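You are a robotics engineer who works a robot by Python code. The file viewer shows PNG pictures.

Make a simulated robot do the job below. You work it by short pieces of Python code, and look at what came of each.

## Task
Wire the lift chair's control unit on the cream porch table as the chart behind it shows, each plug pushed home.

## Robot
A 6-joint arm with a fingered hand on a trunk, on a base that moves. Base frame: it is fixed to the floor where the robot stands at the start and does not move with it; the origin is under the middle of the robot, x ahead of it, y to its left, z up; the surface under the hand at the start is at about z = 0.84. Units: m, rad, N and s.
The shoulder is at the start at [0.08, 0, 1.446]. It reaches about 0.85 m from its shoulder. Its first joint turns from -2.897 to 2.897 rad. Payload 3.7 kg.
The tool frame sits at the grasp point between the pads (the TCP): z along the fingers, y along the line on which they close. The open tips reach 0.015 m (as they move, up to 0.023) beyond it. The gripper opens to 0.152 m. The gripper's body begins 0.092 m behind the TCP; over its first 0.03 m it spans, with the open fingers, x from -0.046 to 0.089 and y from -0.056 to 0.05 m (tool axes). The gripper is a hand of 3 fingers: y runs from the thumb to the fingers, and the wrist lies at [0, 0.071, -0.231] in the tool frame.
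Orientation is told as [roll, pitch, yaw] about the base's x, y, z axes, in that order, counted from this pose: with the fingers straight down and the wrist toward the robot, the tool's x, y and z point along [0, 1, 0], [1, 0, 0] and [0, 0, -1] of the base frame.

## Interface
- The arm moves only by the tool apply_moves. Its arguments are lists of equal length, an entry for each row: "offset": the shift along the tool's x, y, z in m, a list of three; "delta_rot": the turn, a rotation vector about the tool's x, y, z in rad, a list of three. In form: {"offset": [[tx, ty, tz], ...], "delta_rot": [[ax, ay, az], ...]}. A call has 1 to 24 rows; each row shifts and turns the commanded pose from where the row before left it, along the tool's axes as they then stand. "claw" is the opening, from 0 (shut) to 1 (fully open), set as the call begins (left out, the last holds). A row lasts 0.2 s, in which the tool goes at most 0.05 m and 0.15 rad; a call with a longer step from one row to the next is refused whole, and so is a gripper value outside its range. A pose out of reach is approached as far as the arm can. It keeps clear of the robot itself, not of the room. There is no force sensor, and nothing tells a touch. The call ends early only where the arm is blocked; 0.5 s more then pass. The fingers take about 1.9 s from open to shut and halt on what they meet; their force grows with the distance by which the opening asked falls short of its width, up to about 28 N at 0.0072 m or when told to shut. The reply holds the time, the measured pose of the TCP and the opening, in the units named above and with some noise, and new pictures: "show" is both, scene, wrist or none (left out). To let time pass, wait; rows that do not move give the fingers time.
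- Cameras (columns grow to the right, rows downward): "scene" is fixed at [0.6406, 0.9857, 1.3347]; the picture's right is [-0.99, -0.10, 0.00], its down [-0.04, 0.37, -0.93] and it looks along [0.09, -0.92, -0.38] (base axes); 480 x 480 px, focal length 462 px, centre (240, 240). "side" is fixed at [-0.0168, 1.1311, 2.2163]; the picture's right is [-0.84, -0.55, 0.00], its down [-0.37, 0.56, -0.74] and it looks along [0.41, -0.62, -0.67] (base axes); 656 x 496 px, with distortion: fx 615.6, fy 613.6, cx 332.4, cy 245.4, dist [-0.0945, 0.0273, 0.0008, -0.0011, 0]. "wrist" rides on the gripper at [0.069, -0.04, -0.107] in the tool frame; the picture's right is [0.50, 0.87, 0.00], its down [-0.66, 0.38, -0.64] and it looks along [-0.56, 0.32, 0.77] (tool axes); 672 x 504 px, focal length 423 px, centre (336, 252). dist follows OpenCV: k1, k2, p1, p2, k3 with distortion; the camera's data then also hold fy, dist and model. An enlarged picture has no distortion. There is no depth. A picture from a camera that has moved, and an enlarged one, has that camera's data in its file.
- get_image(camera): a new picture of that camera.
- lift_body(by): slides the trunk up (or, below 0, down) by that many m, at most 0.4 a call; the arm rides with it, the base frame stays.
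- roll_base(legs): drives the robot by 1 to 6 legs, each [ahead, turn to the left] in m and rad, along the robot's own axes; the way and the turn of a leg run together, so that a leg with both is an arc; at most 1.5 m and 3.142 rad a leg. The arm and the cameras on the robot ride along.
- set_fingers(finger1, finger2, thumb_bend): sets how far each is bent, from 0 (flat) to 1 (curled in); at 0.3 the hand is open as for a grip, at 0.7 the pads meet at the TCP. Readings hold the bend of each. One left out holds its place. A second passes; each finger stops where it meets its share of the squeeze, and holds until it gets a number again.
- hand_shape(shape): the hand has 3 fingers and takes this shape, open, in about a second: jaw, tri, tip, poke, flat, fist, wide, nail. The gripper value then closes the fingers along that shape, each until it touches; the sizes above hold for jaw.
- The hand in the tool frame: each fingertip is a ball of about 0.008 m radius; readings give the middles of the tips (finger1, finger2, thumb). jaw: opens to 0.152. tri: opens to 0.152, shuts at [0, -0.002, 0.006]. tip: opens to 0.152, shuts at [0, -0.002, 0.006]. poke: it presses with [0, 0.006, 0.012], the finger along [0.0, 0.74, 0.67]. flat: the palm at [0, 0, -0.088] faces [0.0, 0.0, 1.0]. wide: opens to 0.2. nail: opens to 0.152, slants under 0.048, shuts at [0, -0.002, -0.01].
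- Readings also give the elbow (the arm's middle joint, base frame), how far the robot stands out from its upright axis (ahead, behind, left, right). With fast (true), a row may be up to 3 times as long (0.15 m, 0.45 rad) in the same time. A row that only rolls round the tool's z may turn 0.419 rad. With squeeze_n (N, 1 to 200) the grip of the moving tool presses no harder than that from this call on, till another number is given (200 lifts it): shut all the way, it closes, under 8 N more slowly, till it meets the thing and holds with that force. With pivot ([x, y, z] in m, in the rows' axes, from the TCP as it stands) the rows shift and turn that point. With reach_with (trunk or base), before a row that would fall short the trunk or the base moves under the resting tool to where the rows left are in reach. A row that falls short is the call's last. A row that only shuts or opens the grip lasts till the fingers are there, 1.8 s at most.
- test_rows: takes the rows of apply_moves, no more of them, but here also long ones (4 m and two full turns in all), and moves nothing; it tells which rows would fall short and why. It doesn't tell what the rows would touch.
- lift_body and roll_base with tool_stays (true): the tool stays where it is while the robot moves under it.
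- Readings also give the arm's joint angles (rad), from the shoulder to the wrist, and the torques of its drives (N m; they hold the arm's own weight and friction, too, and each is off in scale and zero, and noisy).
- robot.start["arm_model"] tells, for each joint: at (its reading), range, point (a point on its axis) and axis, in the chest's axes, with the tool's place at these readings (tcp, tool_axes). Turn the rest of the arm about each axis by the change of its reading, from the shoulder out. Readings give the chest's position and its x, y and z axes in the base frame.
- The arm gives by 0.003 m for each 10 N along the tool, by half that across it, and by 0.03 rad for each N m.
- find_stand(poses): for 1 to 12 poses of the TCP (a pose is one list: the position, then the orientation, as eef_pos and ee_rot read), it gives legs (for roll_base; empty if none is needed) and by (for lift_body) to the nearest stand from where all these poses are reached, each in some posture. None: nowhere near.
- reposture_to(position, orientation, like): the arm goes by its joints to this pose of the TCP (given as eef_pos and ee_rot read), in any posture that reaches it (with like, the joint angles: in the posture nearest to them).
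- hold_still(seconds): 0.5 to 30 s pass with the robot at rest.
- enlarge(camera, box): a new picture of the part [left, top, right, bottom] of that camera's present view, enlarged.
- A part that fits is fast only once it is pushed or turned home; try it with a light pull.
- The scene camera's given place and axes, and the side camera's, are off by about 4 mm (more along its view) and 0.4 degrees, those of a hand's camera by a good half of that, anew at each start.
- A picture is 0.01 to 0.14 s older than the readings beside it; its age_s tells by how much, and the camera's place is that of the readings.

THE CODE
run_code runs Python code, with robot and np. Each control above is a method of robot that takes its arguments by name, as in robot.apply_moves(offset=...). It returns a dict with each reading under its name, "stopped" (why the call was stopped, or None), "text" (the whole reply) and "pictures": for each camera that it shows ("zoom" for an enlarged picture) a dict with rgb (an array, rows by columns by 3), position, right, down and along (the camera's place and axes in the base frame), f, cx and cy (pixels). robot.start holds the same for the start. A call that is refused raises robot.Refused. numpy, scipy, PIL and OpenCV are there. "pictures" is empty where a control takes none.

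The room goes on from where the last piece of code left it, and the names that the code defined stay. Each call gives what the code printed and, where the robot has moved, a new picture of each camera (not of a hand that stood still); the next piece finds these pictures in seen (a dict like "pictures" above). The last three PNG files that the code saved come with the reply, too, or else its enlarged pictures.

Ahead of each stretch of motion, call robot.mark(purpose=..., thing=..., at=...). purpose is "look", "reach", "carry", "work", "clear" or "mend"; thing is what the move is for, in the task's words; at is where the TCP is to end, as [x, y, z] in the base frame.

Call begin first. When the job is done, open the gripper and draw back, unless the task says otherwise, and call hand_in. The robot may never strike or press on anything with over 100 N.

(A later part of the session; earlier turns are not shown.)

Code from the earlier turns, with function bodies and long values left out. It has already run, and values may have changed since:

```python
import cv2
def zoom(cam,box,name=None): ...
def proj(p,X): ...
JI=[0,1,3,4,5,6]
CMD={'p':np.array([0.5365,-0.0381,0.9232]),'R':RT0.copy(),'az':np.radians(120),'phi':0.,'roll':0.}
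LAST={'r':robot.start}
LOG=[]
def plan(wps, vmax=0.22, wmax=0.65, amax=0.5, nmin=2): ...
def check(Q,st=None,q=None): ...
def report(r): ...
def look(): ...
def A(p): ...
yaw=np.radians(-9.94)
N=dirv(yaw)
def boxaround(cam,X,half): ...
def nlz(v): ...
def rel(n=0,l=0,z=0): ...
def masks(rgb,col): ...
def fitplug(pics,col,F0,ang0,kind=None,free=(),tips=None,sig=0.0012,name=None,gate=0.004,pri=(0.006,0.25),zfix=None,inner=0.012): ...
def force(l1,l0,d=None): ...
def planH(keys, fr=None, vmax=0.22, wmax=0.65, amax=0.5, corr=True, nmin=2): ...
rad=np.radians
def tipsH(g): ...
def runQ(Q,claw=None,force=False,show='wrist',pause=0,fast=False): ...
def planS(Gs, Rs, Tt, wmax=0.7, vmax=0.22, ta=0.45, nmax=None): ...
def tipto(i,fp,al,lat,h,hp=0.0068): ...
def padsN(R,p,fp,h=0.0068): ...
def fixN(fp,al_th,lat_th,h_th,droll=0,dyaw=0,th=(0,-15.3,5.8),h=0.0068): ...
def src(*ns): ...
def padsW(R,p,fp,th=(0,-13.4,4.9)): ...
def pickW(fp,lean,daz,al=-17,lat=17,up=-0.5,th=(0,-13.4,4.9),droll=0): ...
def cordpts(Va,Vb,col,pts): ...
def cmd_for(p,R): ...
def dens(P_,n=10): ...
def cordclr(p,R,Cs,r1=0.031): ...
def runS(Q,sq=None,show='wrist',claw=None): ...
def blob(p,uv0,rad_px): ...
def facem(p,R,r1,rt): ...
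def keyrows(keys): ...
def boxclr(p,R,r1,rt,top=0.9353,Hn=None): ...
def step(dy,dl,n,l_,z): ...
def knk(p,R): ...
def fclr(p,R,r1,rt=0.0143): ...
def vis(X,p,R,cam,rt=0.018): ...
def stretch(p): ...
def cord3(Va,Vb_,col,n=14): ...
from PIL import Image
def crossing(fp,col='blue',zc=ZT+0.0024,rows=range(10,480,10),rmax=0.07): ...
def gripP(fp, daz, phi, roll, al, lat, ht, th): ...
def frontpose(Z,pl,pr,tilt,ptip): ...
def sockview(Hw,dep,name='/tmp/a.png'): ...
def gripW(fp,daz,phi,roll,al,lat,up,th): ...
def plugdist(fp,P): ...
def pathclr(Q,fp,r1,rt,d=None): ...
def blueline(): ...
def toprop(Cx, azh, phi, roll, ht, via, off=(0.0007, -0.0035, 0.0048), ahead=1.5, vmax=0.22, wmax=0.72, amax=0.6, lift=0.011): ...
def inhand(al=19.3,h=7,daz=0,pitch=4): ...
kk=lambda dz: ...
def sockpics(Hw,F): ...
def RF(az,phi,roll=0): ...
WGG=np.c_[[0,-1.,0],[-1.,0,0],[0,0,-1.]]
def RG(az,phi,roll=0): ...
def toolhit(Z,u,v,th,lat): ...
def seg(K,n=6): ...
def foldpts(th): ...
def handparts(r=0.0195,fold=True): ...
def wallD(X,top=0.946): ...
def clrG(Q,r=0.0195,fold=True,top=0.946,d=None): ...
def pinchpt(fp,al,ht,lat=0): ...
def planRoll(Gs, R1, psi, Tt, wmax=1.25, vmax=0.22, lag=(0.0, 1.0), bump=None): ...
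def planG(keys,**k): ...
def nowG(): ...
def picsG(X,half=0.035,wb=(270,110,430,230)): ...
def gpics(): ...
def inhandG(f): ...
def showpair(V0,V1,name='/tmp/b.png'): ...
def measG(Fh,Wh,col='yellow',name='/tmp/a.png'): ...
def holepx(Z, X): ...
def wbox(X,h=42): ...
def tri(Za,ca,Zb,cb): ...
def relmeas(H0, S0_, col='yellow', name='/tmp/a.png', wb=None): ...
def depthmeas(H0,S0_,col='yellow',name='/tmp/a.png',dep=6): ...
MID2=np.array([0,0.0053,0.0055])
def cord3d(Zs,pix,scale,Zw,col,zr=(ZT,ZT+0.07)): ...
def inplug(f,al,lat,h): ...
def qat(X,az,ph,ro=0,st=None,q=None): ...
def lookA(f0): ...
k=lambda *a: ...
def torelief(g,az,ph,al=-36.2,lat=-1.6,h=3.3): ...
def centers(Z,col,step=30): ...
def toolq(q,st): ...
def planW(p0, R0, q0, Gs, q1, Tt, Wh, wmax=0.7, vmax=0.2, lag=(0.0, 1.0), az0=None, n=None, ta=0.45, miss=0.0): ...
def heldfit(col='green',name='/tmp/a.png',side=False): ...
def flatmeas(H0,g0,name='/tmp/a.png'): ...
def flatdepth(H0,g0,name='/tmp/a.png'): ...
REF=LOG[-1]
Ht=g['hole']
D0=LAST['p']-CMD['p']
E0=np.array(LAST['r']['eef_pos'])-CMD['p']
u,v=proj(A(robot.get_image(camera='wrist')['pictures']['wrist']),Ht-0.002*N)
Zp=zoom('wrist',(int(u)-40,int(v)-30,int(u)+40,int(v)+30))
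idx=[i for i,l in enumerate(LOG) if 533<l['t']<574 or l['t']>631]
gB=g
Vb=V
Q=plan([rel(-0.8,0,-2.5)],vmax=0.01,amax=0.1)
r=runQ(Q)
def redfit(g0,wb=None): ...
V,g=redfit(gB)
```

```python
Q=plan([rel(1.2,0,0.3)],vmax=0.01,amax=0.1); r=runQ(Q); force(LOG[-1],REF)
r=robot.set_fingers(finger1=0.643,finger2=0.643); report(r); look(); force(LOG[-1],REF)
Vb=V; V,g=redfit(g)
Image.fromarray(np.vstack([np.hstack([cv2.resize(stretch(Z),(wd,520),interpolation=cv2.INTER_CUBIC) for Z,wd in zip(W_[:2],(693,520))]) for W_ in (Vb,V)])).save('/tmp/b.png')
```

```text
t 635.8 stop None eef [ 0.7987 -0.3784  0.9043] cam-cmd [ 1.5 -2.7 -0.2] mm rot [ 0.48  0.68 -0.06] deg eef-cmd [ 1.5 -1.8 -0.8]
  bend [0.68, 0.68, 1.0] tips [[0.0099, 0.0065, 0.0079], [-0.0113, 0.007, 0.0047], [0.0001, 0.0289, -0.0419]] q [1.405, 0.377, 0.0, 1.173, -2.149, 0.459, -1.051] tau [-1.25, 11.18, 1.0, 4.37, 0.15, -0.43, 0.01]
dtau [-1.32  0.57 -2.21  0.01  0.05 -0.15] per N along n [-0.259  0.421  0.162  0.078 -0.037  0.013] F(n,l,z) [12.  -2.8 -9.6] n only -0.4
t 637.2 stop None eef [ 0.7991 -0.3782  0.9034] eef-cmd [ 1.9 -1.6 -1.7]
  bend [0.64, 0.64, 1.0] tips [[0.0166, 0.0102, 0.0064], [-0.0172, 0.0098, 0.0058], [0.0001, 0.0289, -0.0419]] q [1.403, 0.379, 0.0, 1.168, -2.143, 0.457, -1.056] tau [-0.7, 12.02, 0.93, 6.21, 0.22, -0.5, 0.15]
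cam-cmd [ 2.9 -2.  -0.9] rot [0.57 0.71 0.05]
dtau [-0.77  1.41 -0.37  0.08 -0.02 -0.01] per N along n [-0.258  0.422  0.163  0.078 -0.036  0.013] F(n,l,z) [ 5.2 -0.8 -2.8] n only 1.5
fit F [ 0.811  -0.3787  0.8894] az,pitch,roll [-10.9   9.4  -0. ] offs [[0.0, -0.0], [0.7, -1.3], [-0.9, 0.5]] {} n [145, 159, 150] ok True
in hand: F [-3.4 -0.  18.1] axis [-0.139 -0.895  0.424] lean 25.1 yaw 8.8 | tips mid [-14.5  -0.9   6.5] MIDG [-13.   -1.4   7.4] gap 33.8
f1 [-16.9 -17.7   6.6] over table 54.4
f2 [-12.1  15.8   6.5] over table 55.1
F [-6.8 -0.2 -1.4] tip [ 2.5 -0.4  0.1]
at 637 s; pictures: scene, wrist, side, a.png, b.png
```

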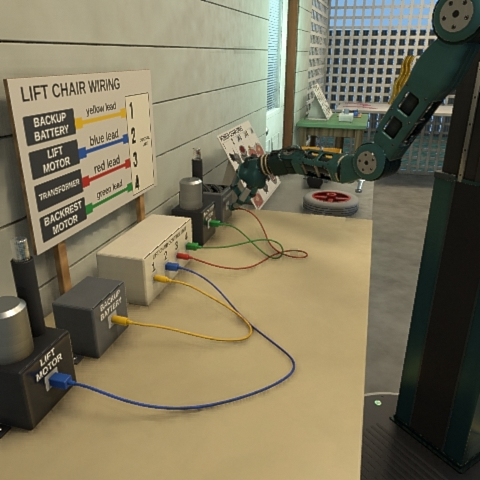

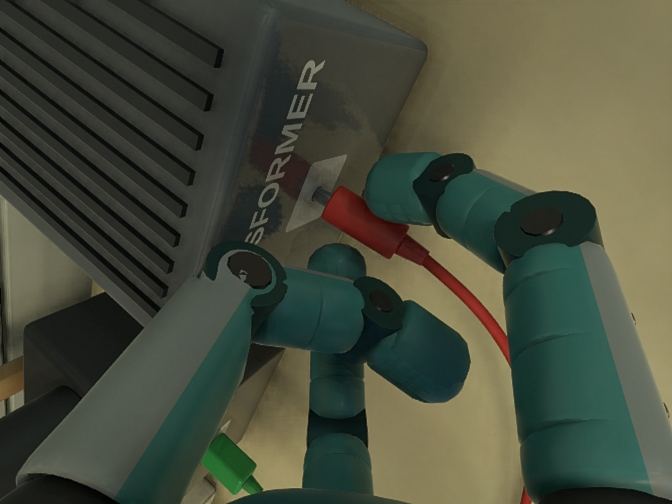

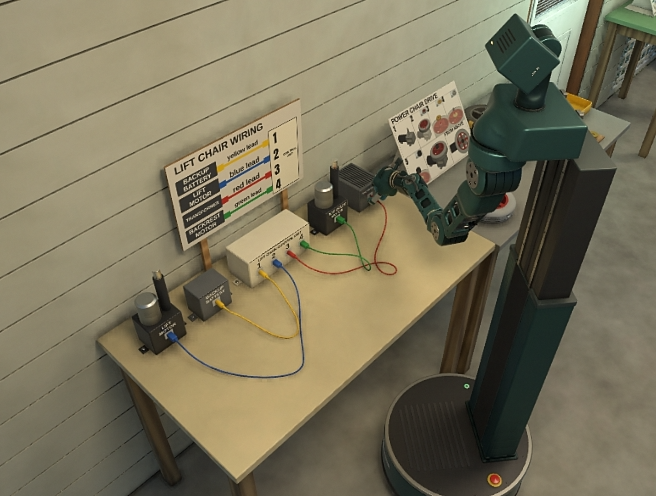

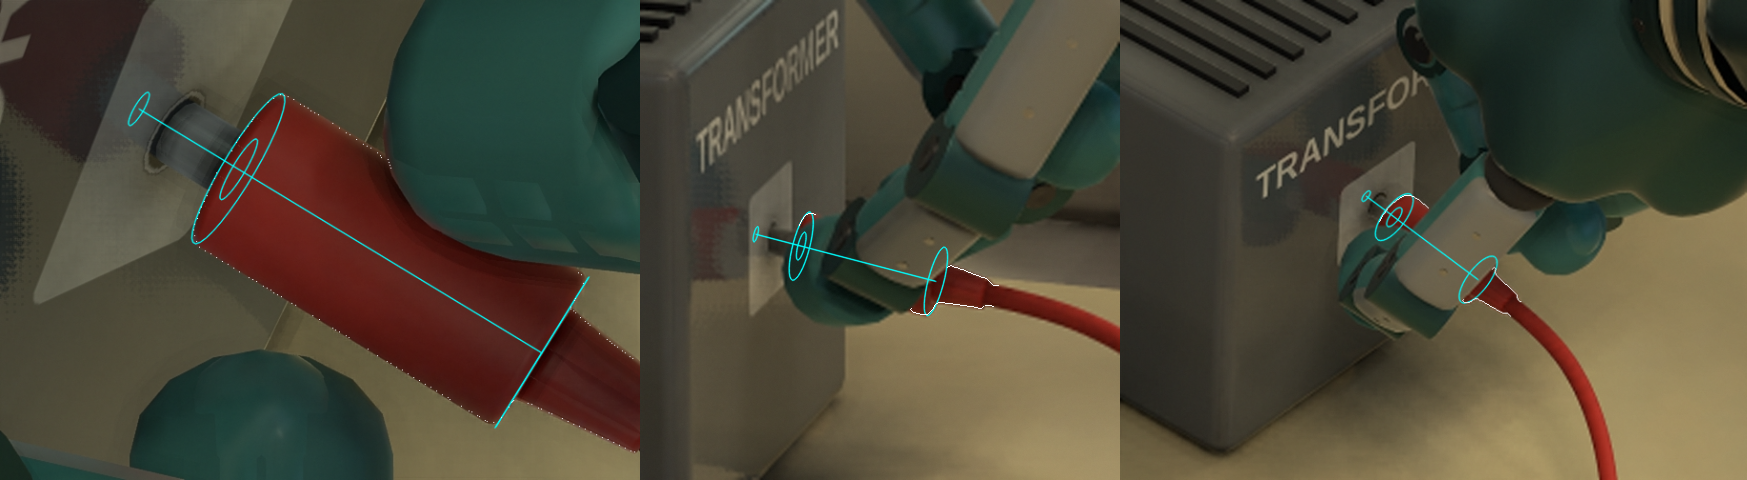

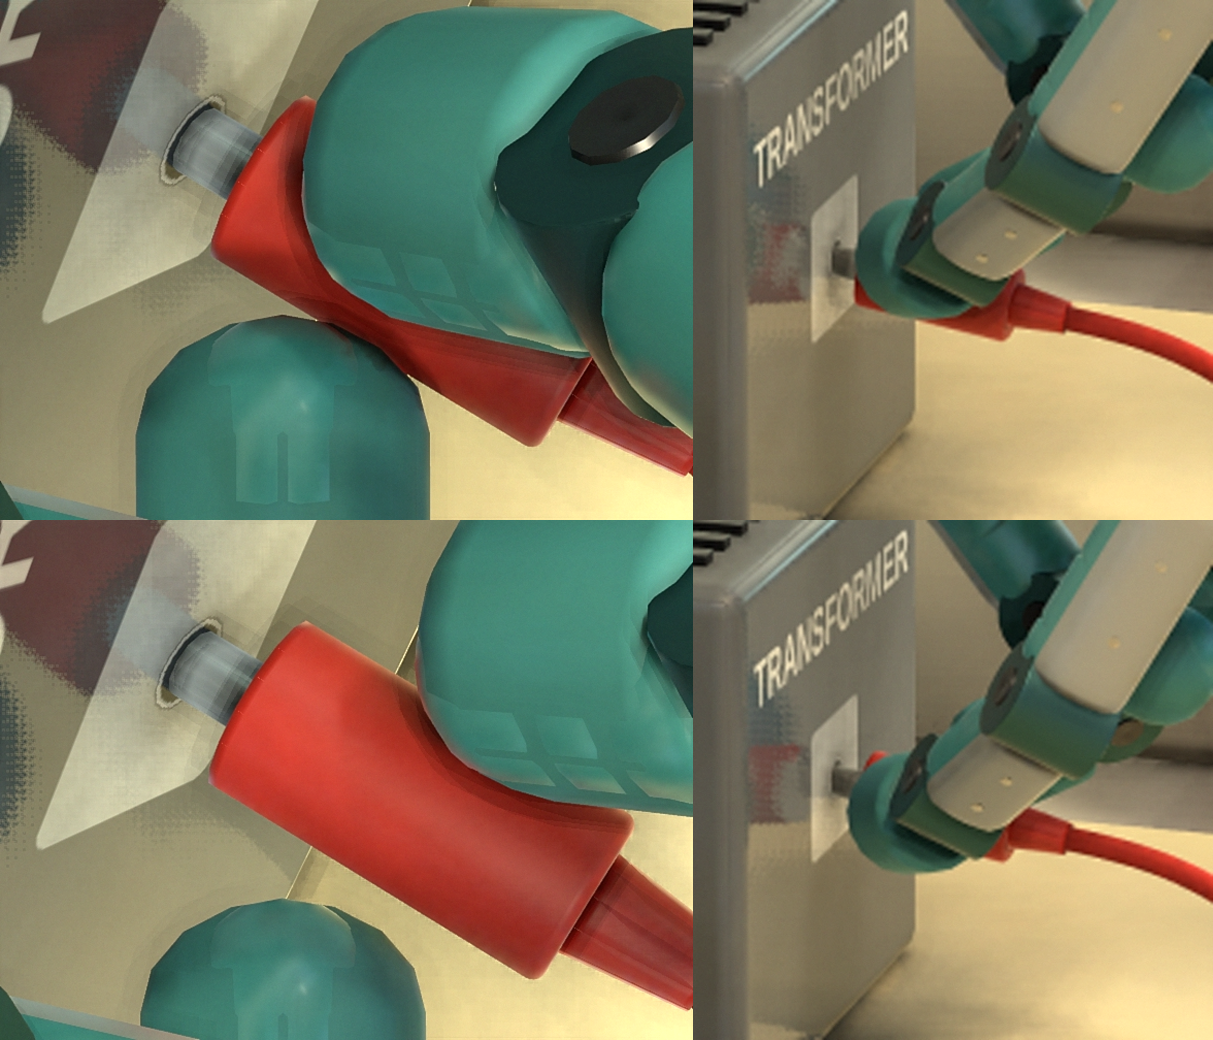

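```python
print((g['W'].T@(LAST['p']+LAST['R']@MID2-g['F'])*1000).round(1),nowG()[1])
Q=planH([(inplug(g,-26,-1.7,9.0),rad(-15),rad(35.5),0),(inplug(g,-37.5,-1.6,2.8),rad(-11),rad(36.5),0)],fr=(MID2,WGG),vmax=0.04,wmax=0.3,amax=0.2); print(check(Q))
robot.mark(purpose='reach',thing='red plug, by its relief',at=Q[-1][:3].tolist())
r=runQ(Q); REF=LOG[-1]; V,g=redfit(g,wb=wbox(Ht-0.026*N,66)); print('MID2',(g['W'].T@(LAST['p']+LAST['R']@MID2-g['F'])*1000).round(1))
```

```text
[-10.6  -1.7   9.1] [-18.966   34.795   -0.0276]
{'n': 5, 'margin': 0.326, 'err': 0.0, 'jump': 0.09, 'q': array([ 1.49,  0.34,  1.16, -1.85,  0.63, -1.39])}
t 638.6 stop None eef [ 0.7759 -0.3728  0.895 ] cam-cmd [ 4.9 -3.3 -0.6] mm rot [0.45 0.37 0.22] deg eef-cmd [ 3.9 -1.4  0.5]
  bend [0.64, 0.64, 0.99] tips [[0.0166, 0.0102, 0.0064], [-0.0172, 0.0098, 0.0058], [0.0001, 0.0291, -0.0394]] q [1.501, 0.349, 0.0, 1.154, -1.859, 0.648, -1.379] tau [-0.58, 11.54, 1.63, 5.94, 0.44, -0.13, 0.07]
fit F [ 0.8116 -0.3795  0.8883] az,pitch,roll [-10.8   8.9  -0. ] offs [[0.0, -0.0], [0.3, -0.7], [-1.0, 0.6]] {} n [146, 181, 147] ok True
in hand: F [ -1.9 -24.6  25.5] axis [-0.001 -0.883  0.47 ] lean 28.0 yaw 0.0 | tips mid [-39.6  -1.6   0.9] MIDG [-38.1  -1.9   1.8] gap 33.8
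f1 [-39.7 -18.5   0.5] over table 44.0
f2 [-39.6  15.3   1.2] over table 44.7
F [-6.2 -0.9 -2.5] tip [ 3.1 -1.1 -1. ]
MID2 [-35.8  -1.9   3.6]
at 639 s; pictures: scene, wrist, side, a.png
```

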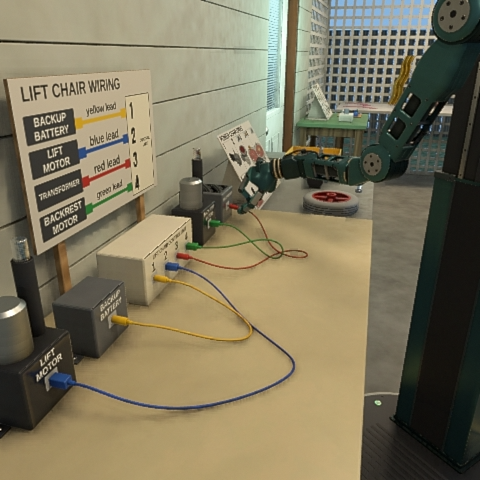

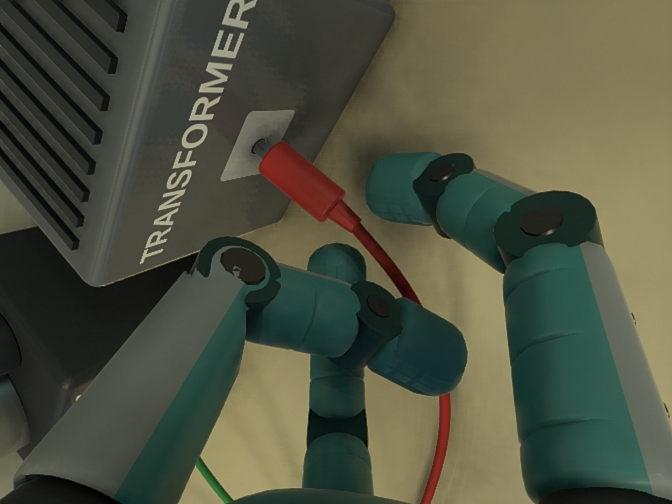

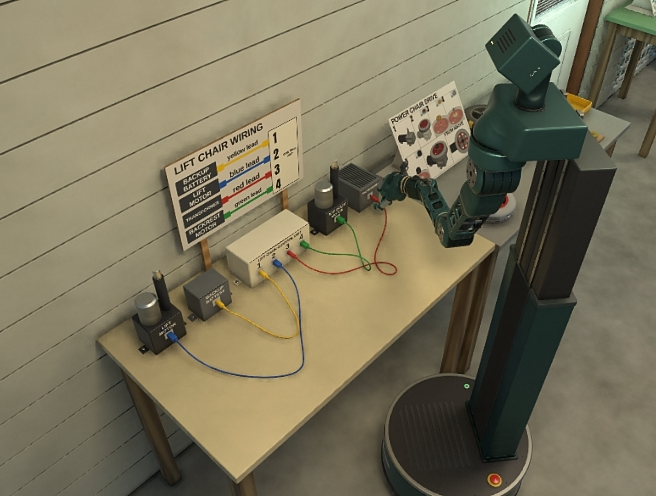

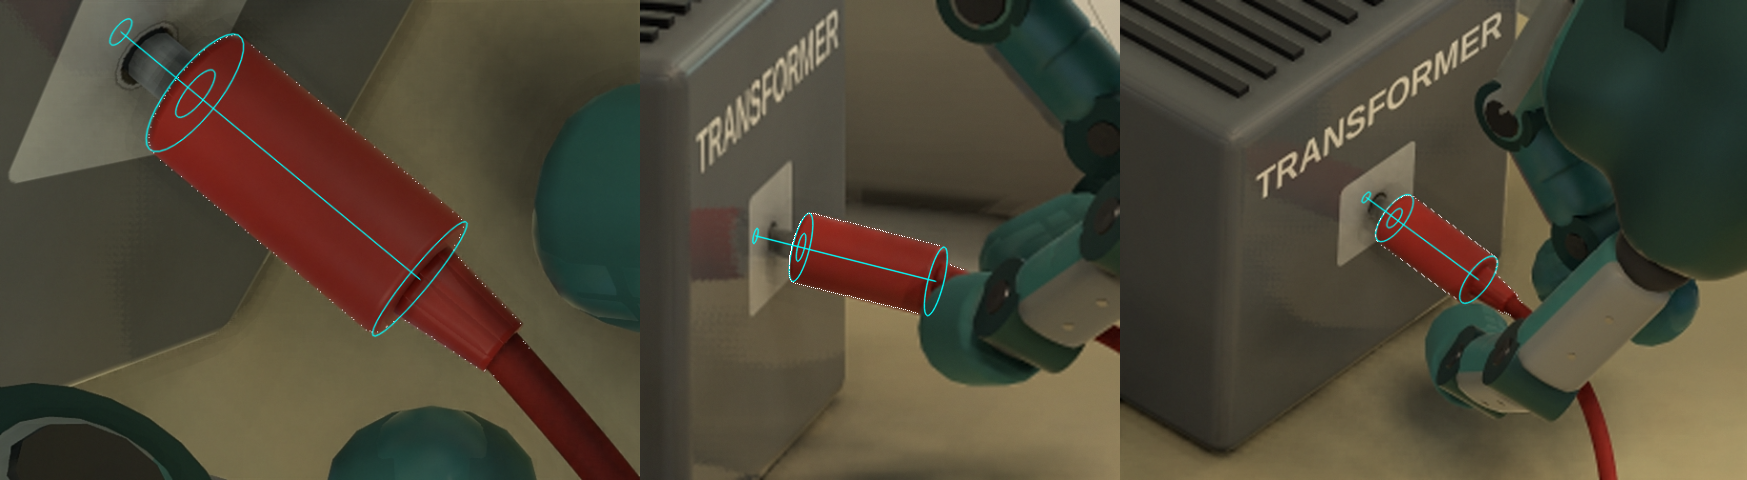

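```python
D0=LAST['p']-CMD['p']; E0=np.array(LAST['r']['eef_pos'])-CMD['p']
robot.mark(purpose='work',thing='red plug, press home in the transformer',at=(CMD['p']+0.014*N+[0,0,0.006]).tolist())
r=robot.set_fingers(finger1=0.76,finger2=0.76); report(r); look(); force(LOG[-1],REF)
V,g=redfit(g,wb=wbox(Ht-0.026*N,66))
```

```text
t 639.7 stop None eef [ 0.7758 -0.3727  0.8949] eef-cmd [ 3.8 -1.3  0.4]
  bend [0.71, 0.7, 1.0] tips [[0.0064, 0.0041, 0.0029], [-0.007, 0.0057, 0.0022], [-0.0007, 0.0289, -0.0428]] q [1.501, 0.349, 0.0, 1.154, -1.862, 0.646, -1.375] tau [-0.85, 12.42, 0.87, 5.9, 0.56, -0.22, 0.04]
cam-cmd [ 4.7 -3.3 -0.8] rot [0.5  0.42 0.18]
dtau [-0.27  0.88 -0.04  0.12 -0.09 -0.03] per N along n [-0.257  0.402  0.156  0.086 -0.018  0.   ] F(n,l,z) [ 2.4 -0.4 -0.6] n only 1.4
fit F [ 0.8114 -0.3794  0.8884] az,pitch,roll [-10.7   6.6  -0. ] offs [[0.0, -0.0], [0.3, -0.6], [-1.1, 0.7]] {} n [131, 166, 225] ok True
in hand: F [ -1.9 -24.9  25.2] axis [-0.003 -0.864  0.503] lean 30.2 yaw 0.2 | tips mid [-37.1  -1.5   4.6] MIDG [-38.3  -1.8  -0. ] gap 13.5
f1 [-36.3  -8.2   4.7] over table 50.3
f2 [-38.    5.2   4.5] over table 49.9
F [-6.3 -0.9 -2.3] tip [ 3.1 -1.  -1.2]
at 640 s; pictures: scene, wrist, side, a.png
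```

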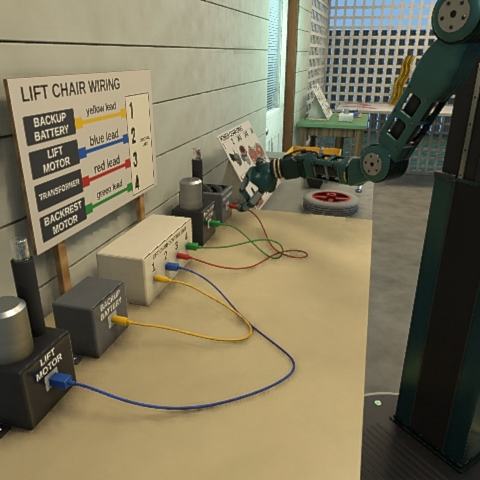

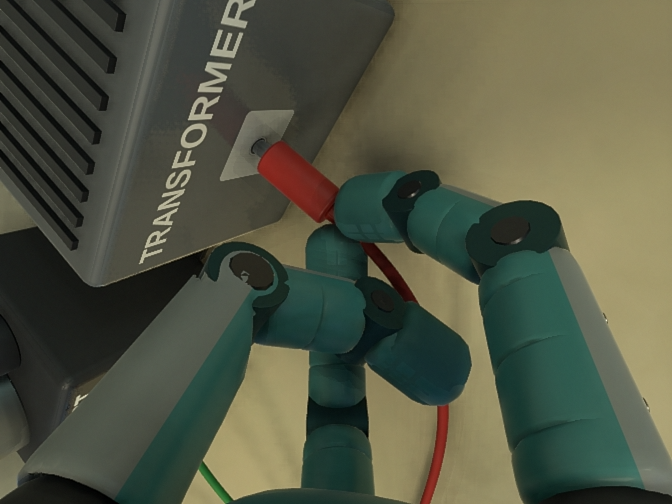

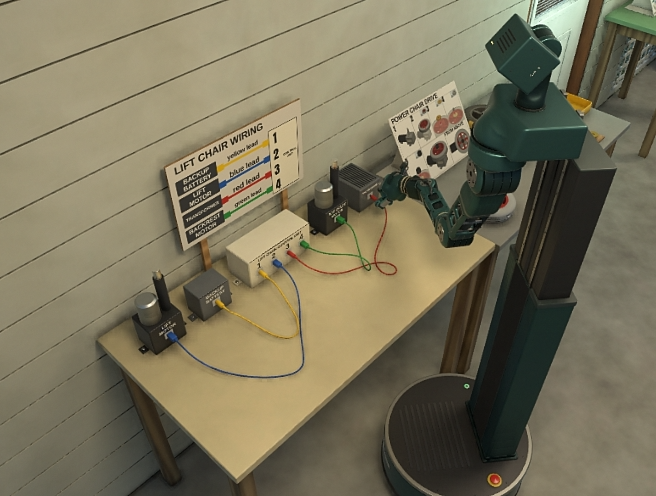

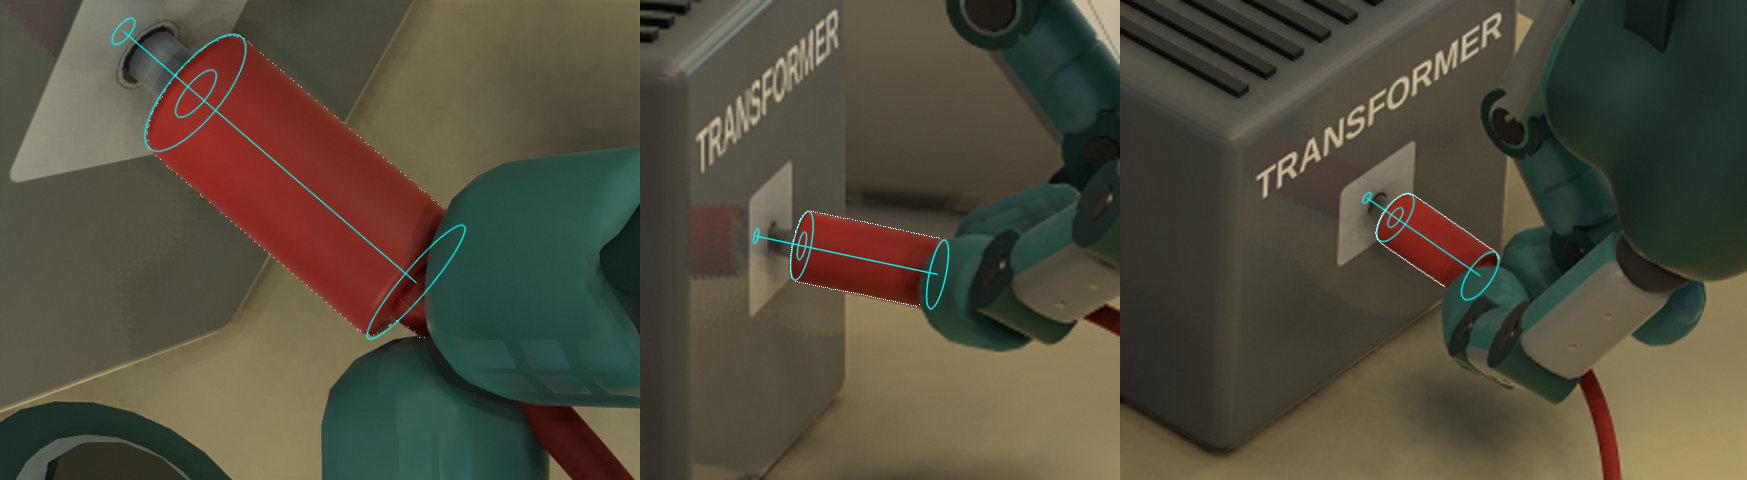

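```python
Q=plan([rel(2.5,-0.2,4.3),rel(12,-0.4,6.8)],vmax=0.018,amax=0.1); r=runQ(Q); force(LOG[-1],REF); print('defl',nlz(LAST['p']-CMD['p']-D0).round(1),nlz(np.array(r['eef_pos'])-CMD['p']-E0).round(1))
g0=dict(F=Ht-0.004*N-[0,0,0.001],ang=np.array([yaw,rad(1),0])); V,g=redfit(g0,wb=wbox(Ht-0.02*N,66))
```

```text
t 641.3 stop None eef [ 0.783  -0.3748  0.8985] cam-cmd [ 0.7 -2.6 -2.7] mm rot [0.57 0.66 0.07] deg eef-cmd [-0.7 -0.9 -2.8]
  bend [0.71, 0.71, 1.0] tips [[0.0064, 0.0041, 0.0029], [-0.007, 0.0057, 0.0022], [0.0001, 0.0289, -0.0425]] q [1.487, 0.375, 0.0, 1.134, -1.887, 0.635, -1.347] tau [-4.13, 15.98, 0.97, 7.8, 1.23, -0.43, 0.06]
dtau [-3.55  4.44  1.86  0.79 -0.3  -0.01] per N along n [-0.258  0.403  0.158  0.085 -0.022  0.   ] F(n,l,z) [13.1 -0.4 -1.7] n only 10.8
defl [-4.2  0.1 -2.1] [-4.7 -0.3 -3.3]
fit F [ 0.8171 -0.3806  0.8896] az,pitch,roll [-9.7  0.7 -0. ] offs [[0.0, 0.0], [0.5, -0.8], [-1.1, 0.5]] {} n [146, 157, 211] ok True
in hand: F [ -2.2 -21.   26.8] axis [-0.022 -0.81   0.586] lean 35.8 yaw 1.6 | tips mid [-35.3  -1.1   4.5] MIDG [-35.9  -1.4  -0.3] gap 13.5
f1 [-34.6  -7.8   4.6] over table 55.2
f2 [-36.    5.6   4.3] over table 54.8
F [-0.5 -1.  -1.1] tip [ 8.9 -1.  -1. ]
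at 641 s; pictures: scene, wrist, side, a.png
```

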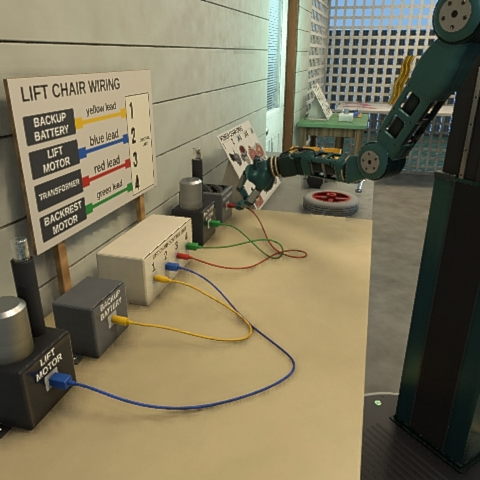

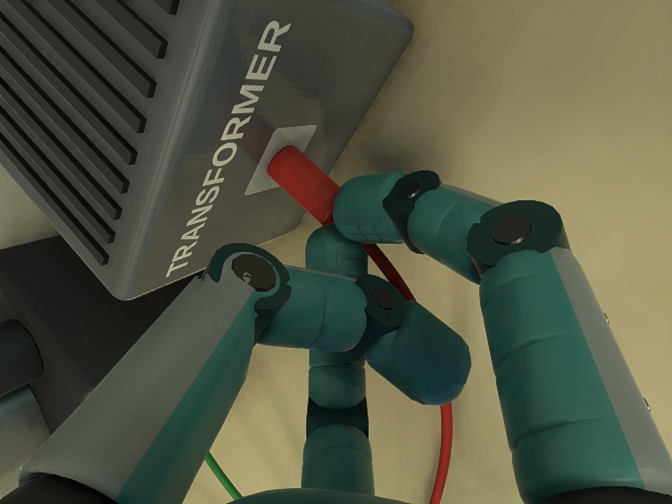

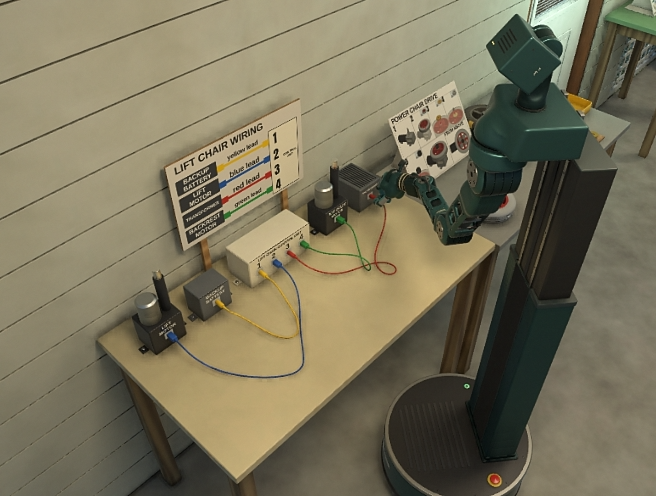

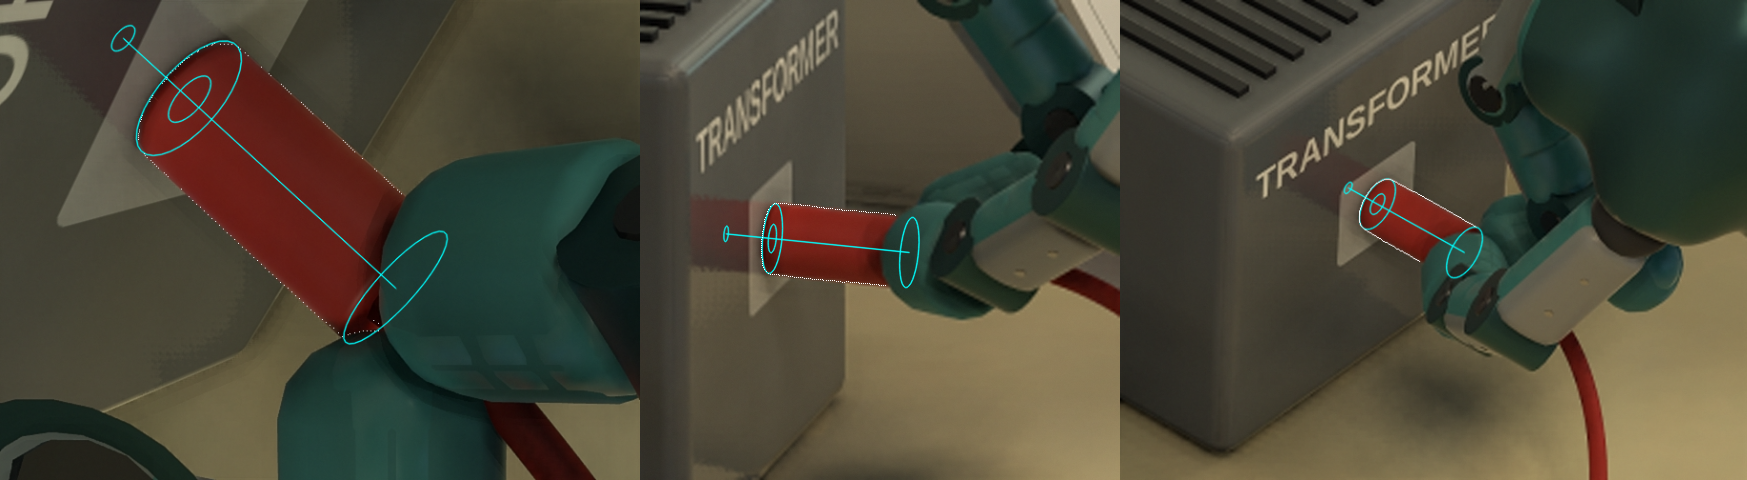

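```python
Vb=V; Q=plan([rel(4,0,1.0)],vmax=0.02,amax=0.1); r=runQ(Q); force(LOG[-1],REF); print('defl',nlz(LAST['p']-CMD['p']-D0).round(1),nlz(np.array(r['eef_pos'])-CMD['p']-E0).round(1))
V,g=redfit(g,wb=wbox(Ht-0.02*N,66))
for W_ in (Vb,V):
    m=masks(W_[1]['rgb'],'red')[0]; print('scene left edge',np.nonzero(m.any(0))[0].min())
```

```text
t 642.1 stop None eef [ 0.7849 -0.3762  0.9007] cam-cmd [-3.6 -2.8 -2.2] mm rot [0.6  0.77 0.14] deg eef-cmd [-2.8 -1.6 -1.6]
  bend [0.71, 0.71, 1.0] tips [[0.0064, 0.0041, 0.0029], [-0.007, 0.0057, 0.0022], [0.0001, 0.0291, -0.0435]] q [1.485, 0.382, 0.0, 1.124, -1.89, 0.635, -1.346] tau [-4.49, 18.47, 1.62, 9.69, 1.48, -0.75, 0.11]
dtau [-3.91  6.93  3.75  1.04 -0.62  0.04] per N along n [-0.258  0.404  0.159  0.086 -0.023  0.   ] F(n,l,z) [14.  -0.8  1.4] n only 15.4
defl [-8.4 -0.9 -1.5] [-6.5 -1.4 -2.1]
fit F [ 0.8171 -0.3807  0.8894] az,pitch,roll [-9.6 -0.1 -0. ] offs [[-0.0, -0.0], [0.8, -0.5], [-0.6, 0.9]] {} n [141, 155, 210] ok True
in hand: F [ -2.9 -20.2  28.3] axis [-0.024 -0.803  0.595] lean 36.5 yaw 1.7 | tips mid [-35.5  -1.8   5.7] MIDG [-36.1  -2.1   1. ] gap 13.5
f1 [-34.8  -8.5   5.9] over table 56.7
f2 [-36.2   4.9   5.5] over table 56.3
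F [-0.5 -1.2 -1.3] tip [ 8.9 -1.1 -1.3]
scene left edge 75
scene left edge 75
at 642 s; pictures: scene, wrist, side, a.png
```

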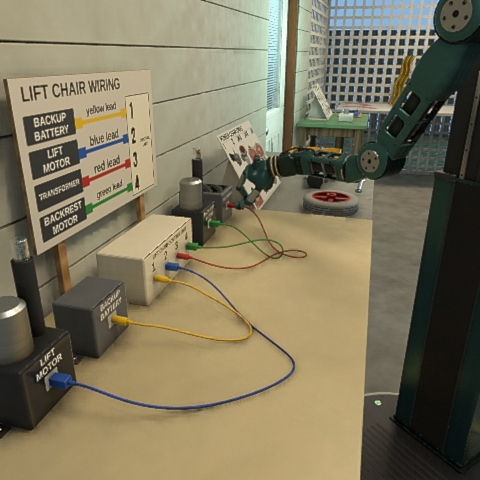

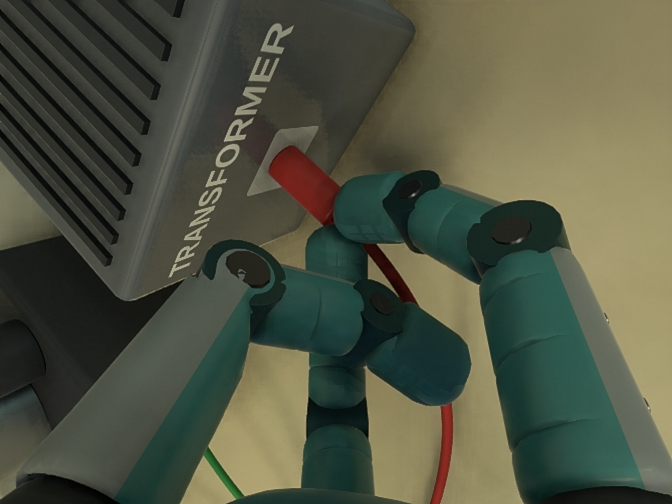

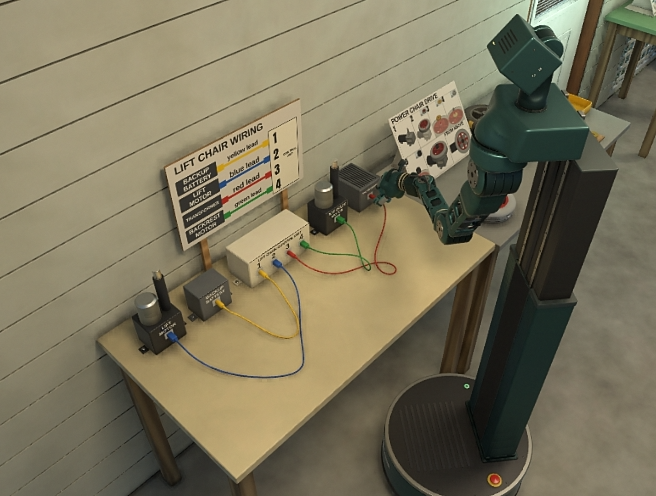

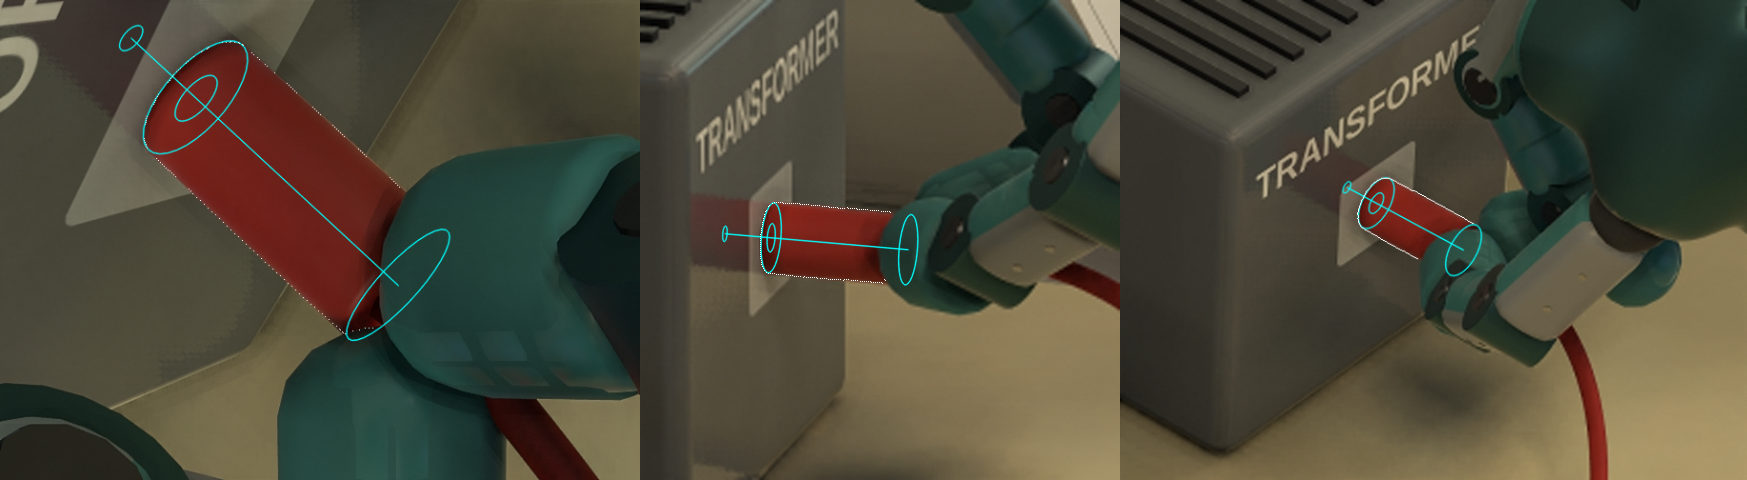

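```python
Q=plan([rel(-12,0.3,-2.6)],vmax=0.03,amax=0.1)
robot.mark(purpose='work',thing='red plug, light pull to check it',at=Q[-1][:3].tolist())
r=runQ(Q); force(LOG[-1],REF); print('defl',nlz(LAST['p']-CMD['p']-D0).round(1),nlz(np.array(r['eef_pos'])-CMD['p']-E0).round(1))
V,g=redfit(g,wb=wbox(Ht-0.02*N,66))
```

```text
t 643.1 stop None eef [ 0.7818 -0.3746  0.8995] cam-cmd [ 6.2 -3.8 -0.3] mm rot [0.43 0.38 0.27] deg eef-cmd [ 5.9 -2.4 -0.2]
  bend [0.71, 0.71, 1.0] tips [[0.0068, 0.0038, 0.0026], [-0.0072, 0.0041, 0.0023], [0.0001, 0.0291, -0.0435]] q [1.492, 0.363, 0.0, 1.15, -1.876, 0.642, -1.356] tau [0.07, 9.37, 1.3, 4.46, 0.29, -0.04, 0.07]
dtau [ 0.65 -2.17 -1.48 -0.15  0.09  0.  ] per N along n [-0.257  0.401  0.155  0.085 -0.021 -0.   ] F(n,l,z) [-1.1  0.1 -1.9] n only -3.5
defl [ 1.4 -0.2  0.3] [ 2.1 -0.7 -0.7]
fit F [ 0.8163 -0.3801  0.8892] az,pitch,roll [-9.9  0.5  0. ] offs [[-0.0, -0.0], [1.5, -0.2], [-0.2, 1.6]] {} n [146, 161, 212] ok True
in hand: F [ -2.3 -21.4  28.7] axis [-0.016 -0.806  0.592] lean 36.3 yaw 1.1 | tips mid [-36.   -1.5   6.2] MIDG [-37.3  -1.7   0.8] gap 14.0
f1 [-35.9  -8.5   6.2] over table 56.4
f2 [-36.1   5.5   6.2] over table 56.4
F [-1.4 -0.7 -1.5] tip [ 8.  -0.7 -1.4]
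at 643 s; pictures: scene, wrist, side, a.png
```

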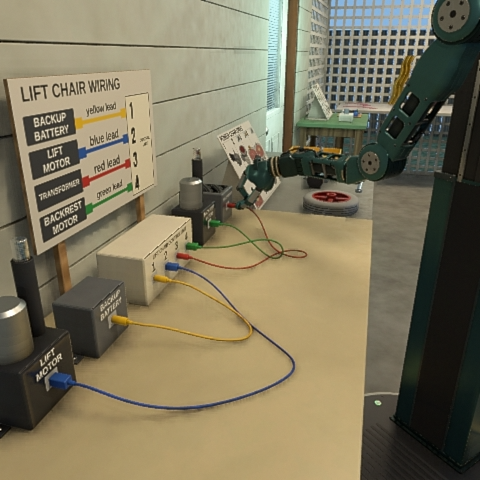

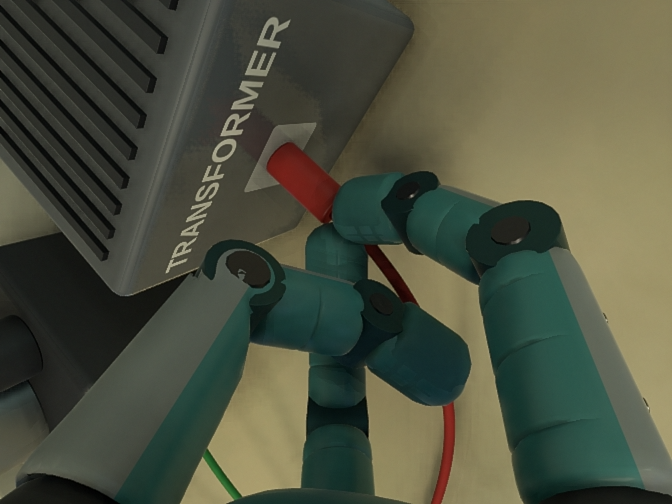

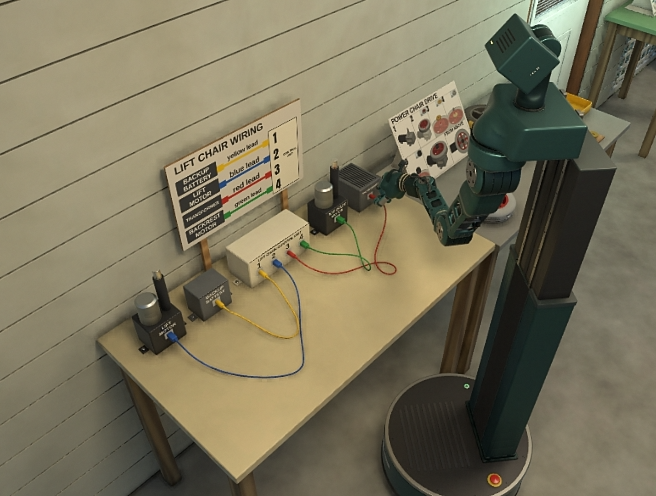

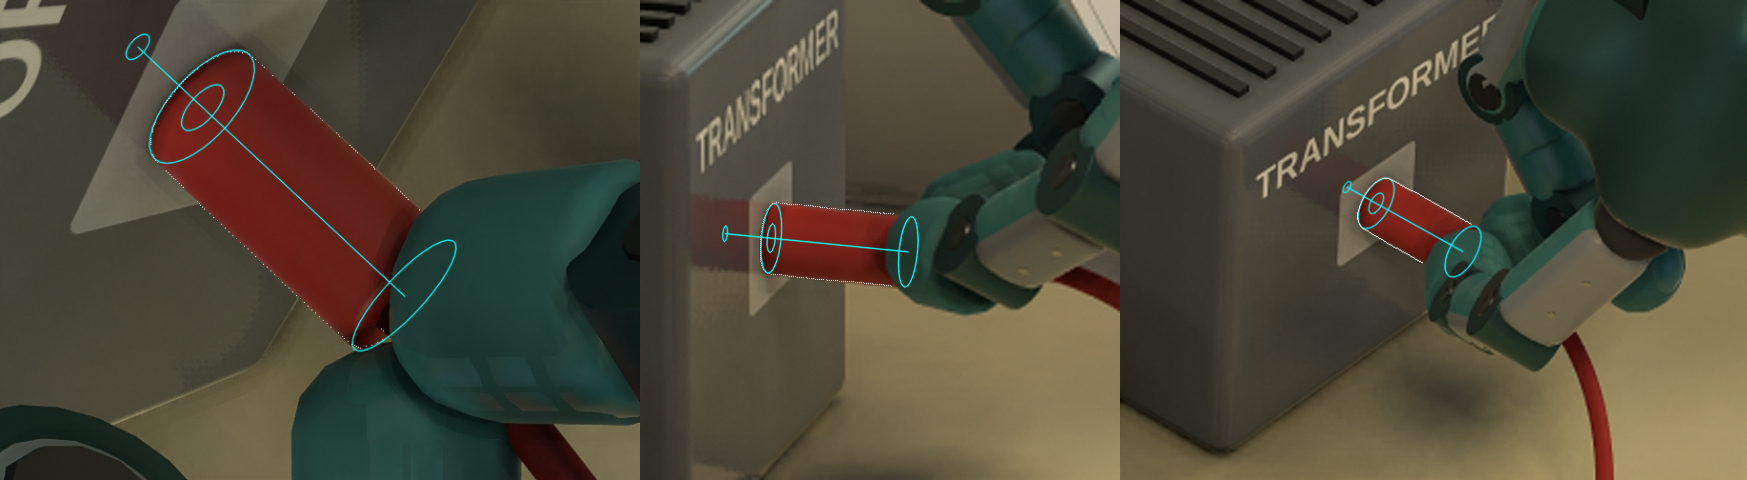

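```python
X0,e0=nowG(); Xe=np.array([0.665,-0.335,1.03])
robot.mark(purpose='clear',thing='red plug',at=Xe.tolist())
r=robot.set_fingers(finger1=0.63,finger2=0.63); report(r); look()
V,g=redfit(g,wb=wbox(Ht-0.02*N,66))
X0,e0=nowG()
Q=planG([(X0+[-0.006,0.001,0.025],e0[0],37,0),(X0+[-0.045,0.012,0.075],-11,40,0)],vmax=0.16); print(check(Q)); clrG(Q)
r=runQ(Q)
```

```text
t 644.2 stop None eef [ 0.7796 -0.3748  0.8996] eef-cmd [ 3.7 -2.6 -0.1]
  bend [0.63, 0.63, 1.0] tips [[0.0184, 0.0114, 0.0061], [-0.0196, 0.0112, 0.0061], [-0.0003, 0.0287, -0.0399]] q [1.494, 0.361, 0.0, 1.152, -1.878, 0.644, -1.354] tau [-0.16, 12.39, 1.38, 6.0, 0.41, -0.25, 0.09]
cam-cmd [ 5.2 -3.1 -0.3] rot [0.57 0.47 0.27]
fit F [ 0.8172 -0.3797  0.89  ] az,pitch,roll [-10.   2.   0.] offs [[0.0, -0.0], [0.5, -0.9], [-1.2, 0.7]] {} n [141, 131, 171] ok True
in hand: F [ -2.4 -23.4  29.3] axis [-0.013 -0.821  0.57 ] lean 34.8 yaw 0.9 | tips mid [-41.7  -1.2  -0.8] MIDG [-39.2  -1.9   1.1] gap 38.0
f1 [-42.1 -20.2  -0.8] over table 49.1
f2 [-41.4  17.7  -0.7] over table 49.2
F [-0.6 -0.2 -0.7] tip [ 8.8 -0.2 -0.4]
{'n': 5, 'margin': 0.152, 'err': 0.0, 'jump': 0.15, 'q': array([ 1.57,  0.2 ,  1.64, -2.08,  0.81, -1.03])}
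f wall min 31 (row 0) end 78 | table min 48 end 115
th wall min 29 (row 0) end 107 | table min 82 end 147
body wall min 79 (row 0) end 163 | table min 107 end 169
cam wall min 90 (row 0) end 174 | table min 167 end 232
wr wall min 78 (row 0) end 155 | table min 117 end 180
t 645.7 stop None eef [ 0.7347 -0.3637  0.9749] cam-cmd [ 6.  -5.5 -0.5] mm rot [0.47 0.53 0.19] deg eef-cmd [ 4.3 -3.6  0. ]
  bend [0.63, 0.63, 1.0] tips [[0.0184, 0.0114, 0.0061], [-0.0196, 0.0112, 0.0061], [-0.0003, 0.0287, -0.0399]] q [1.574, 0.213, 0.0, 1.62, -2.087, 0.824, -1.021] tau [-0.15, 10.01, 0.91, 5.95, 0.49, -0.48, 0.02]
at 646 s; pictures: scene, wrist, side, a.png
```

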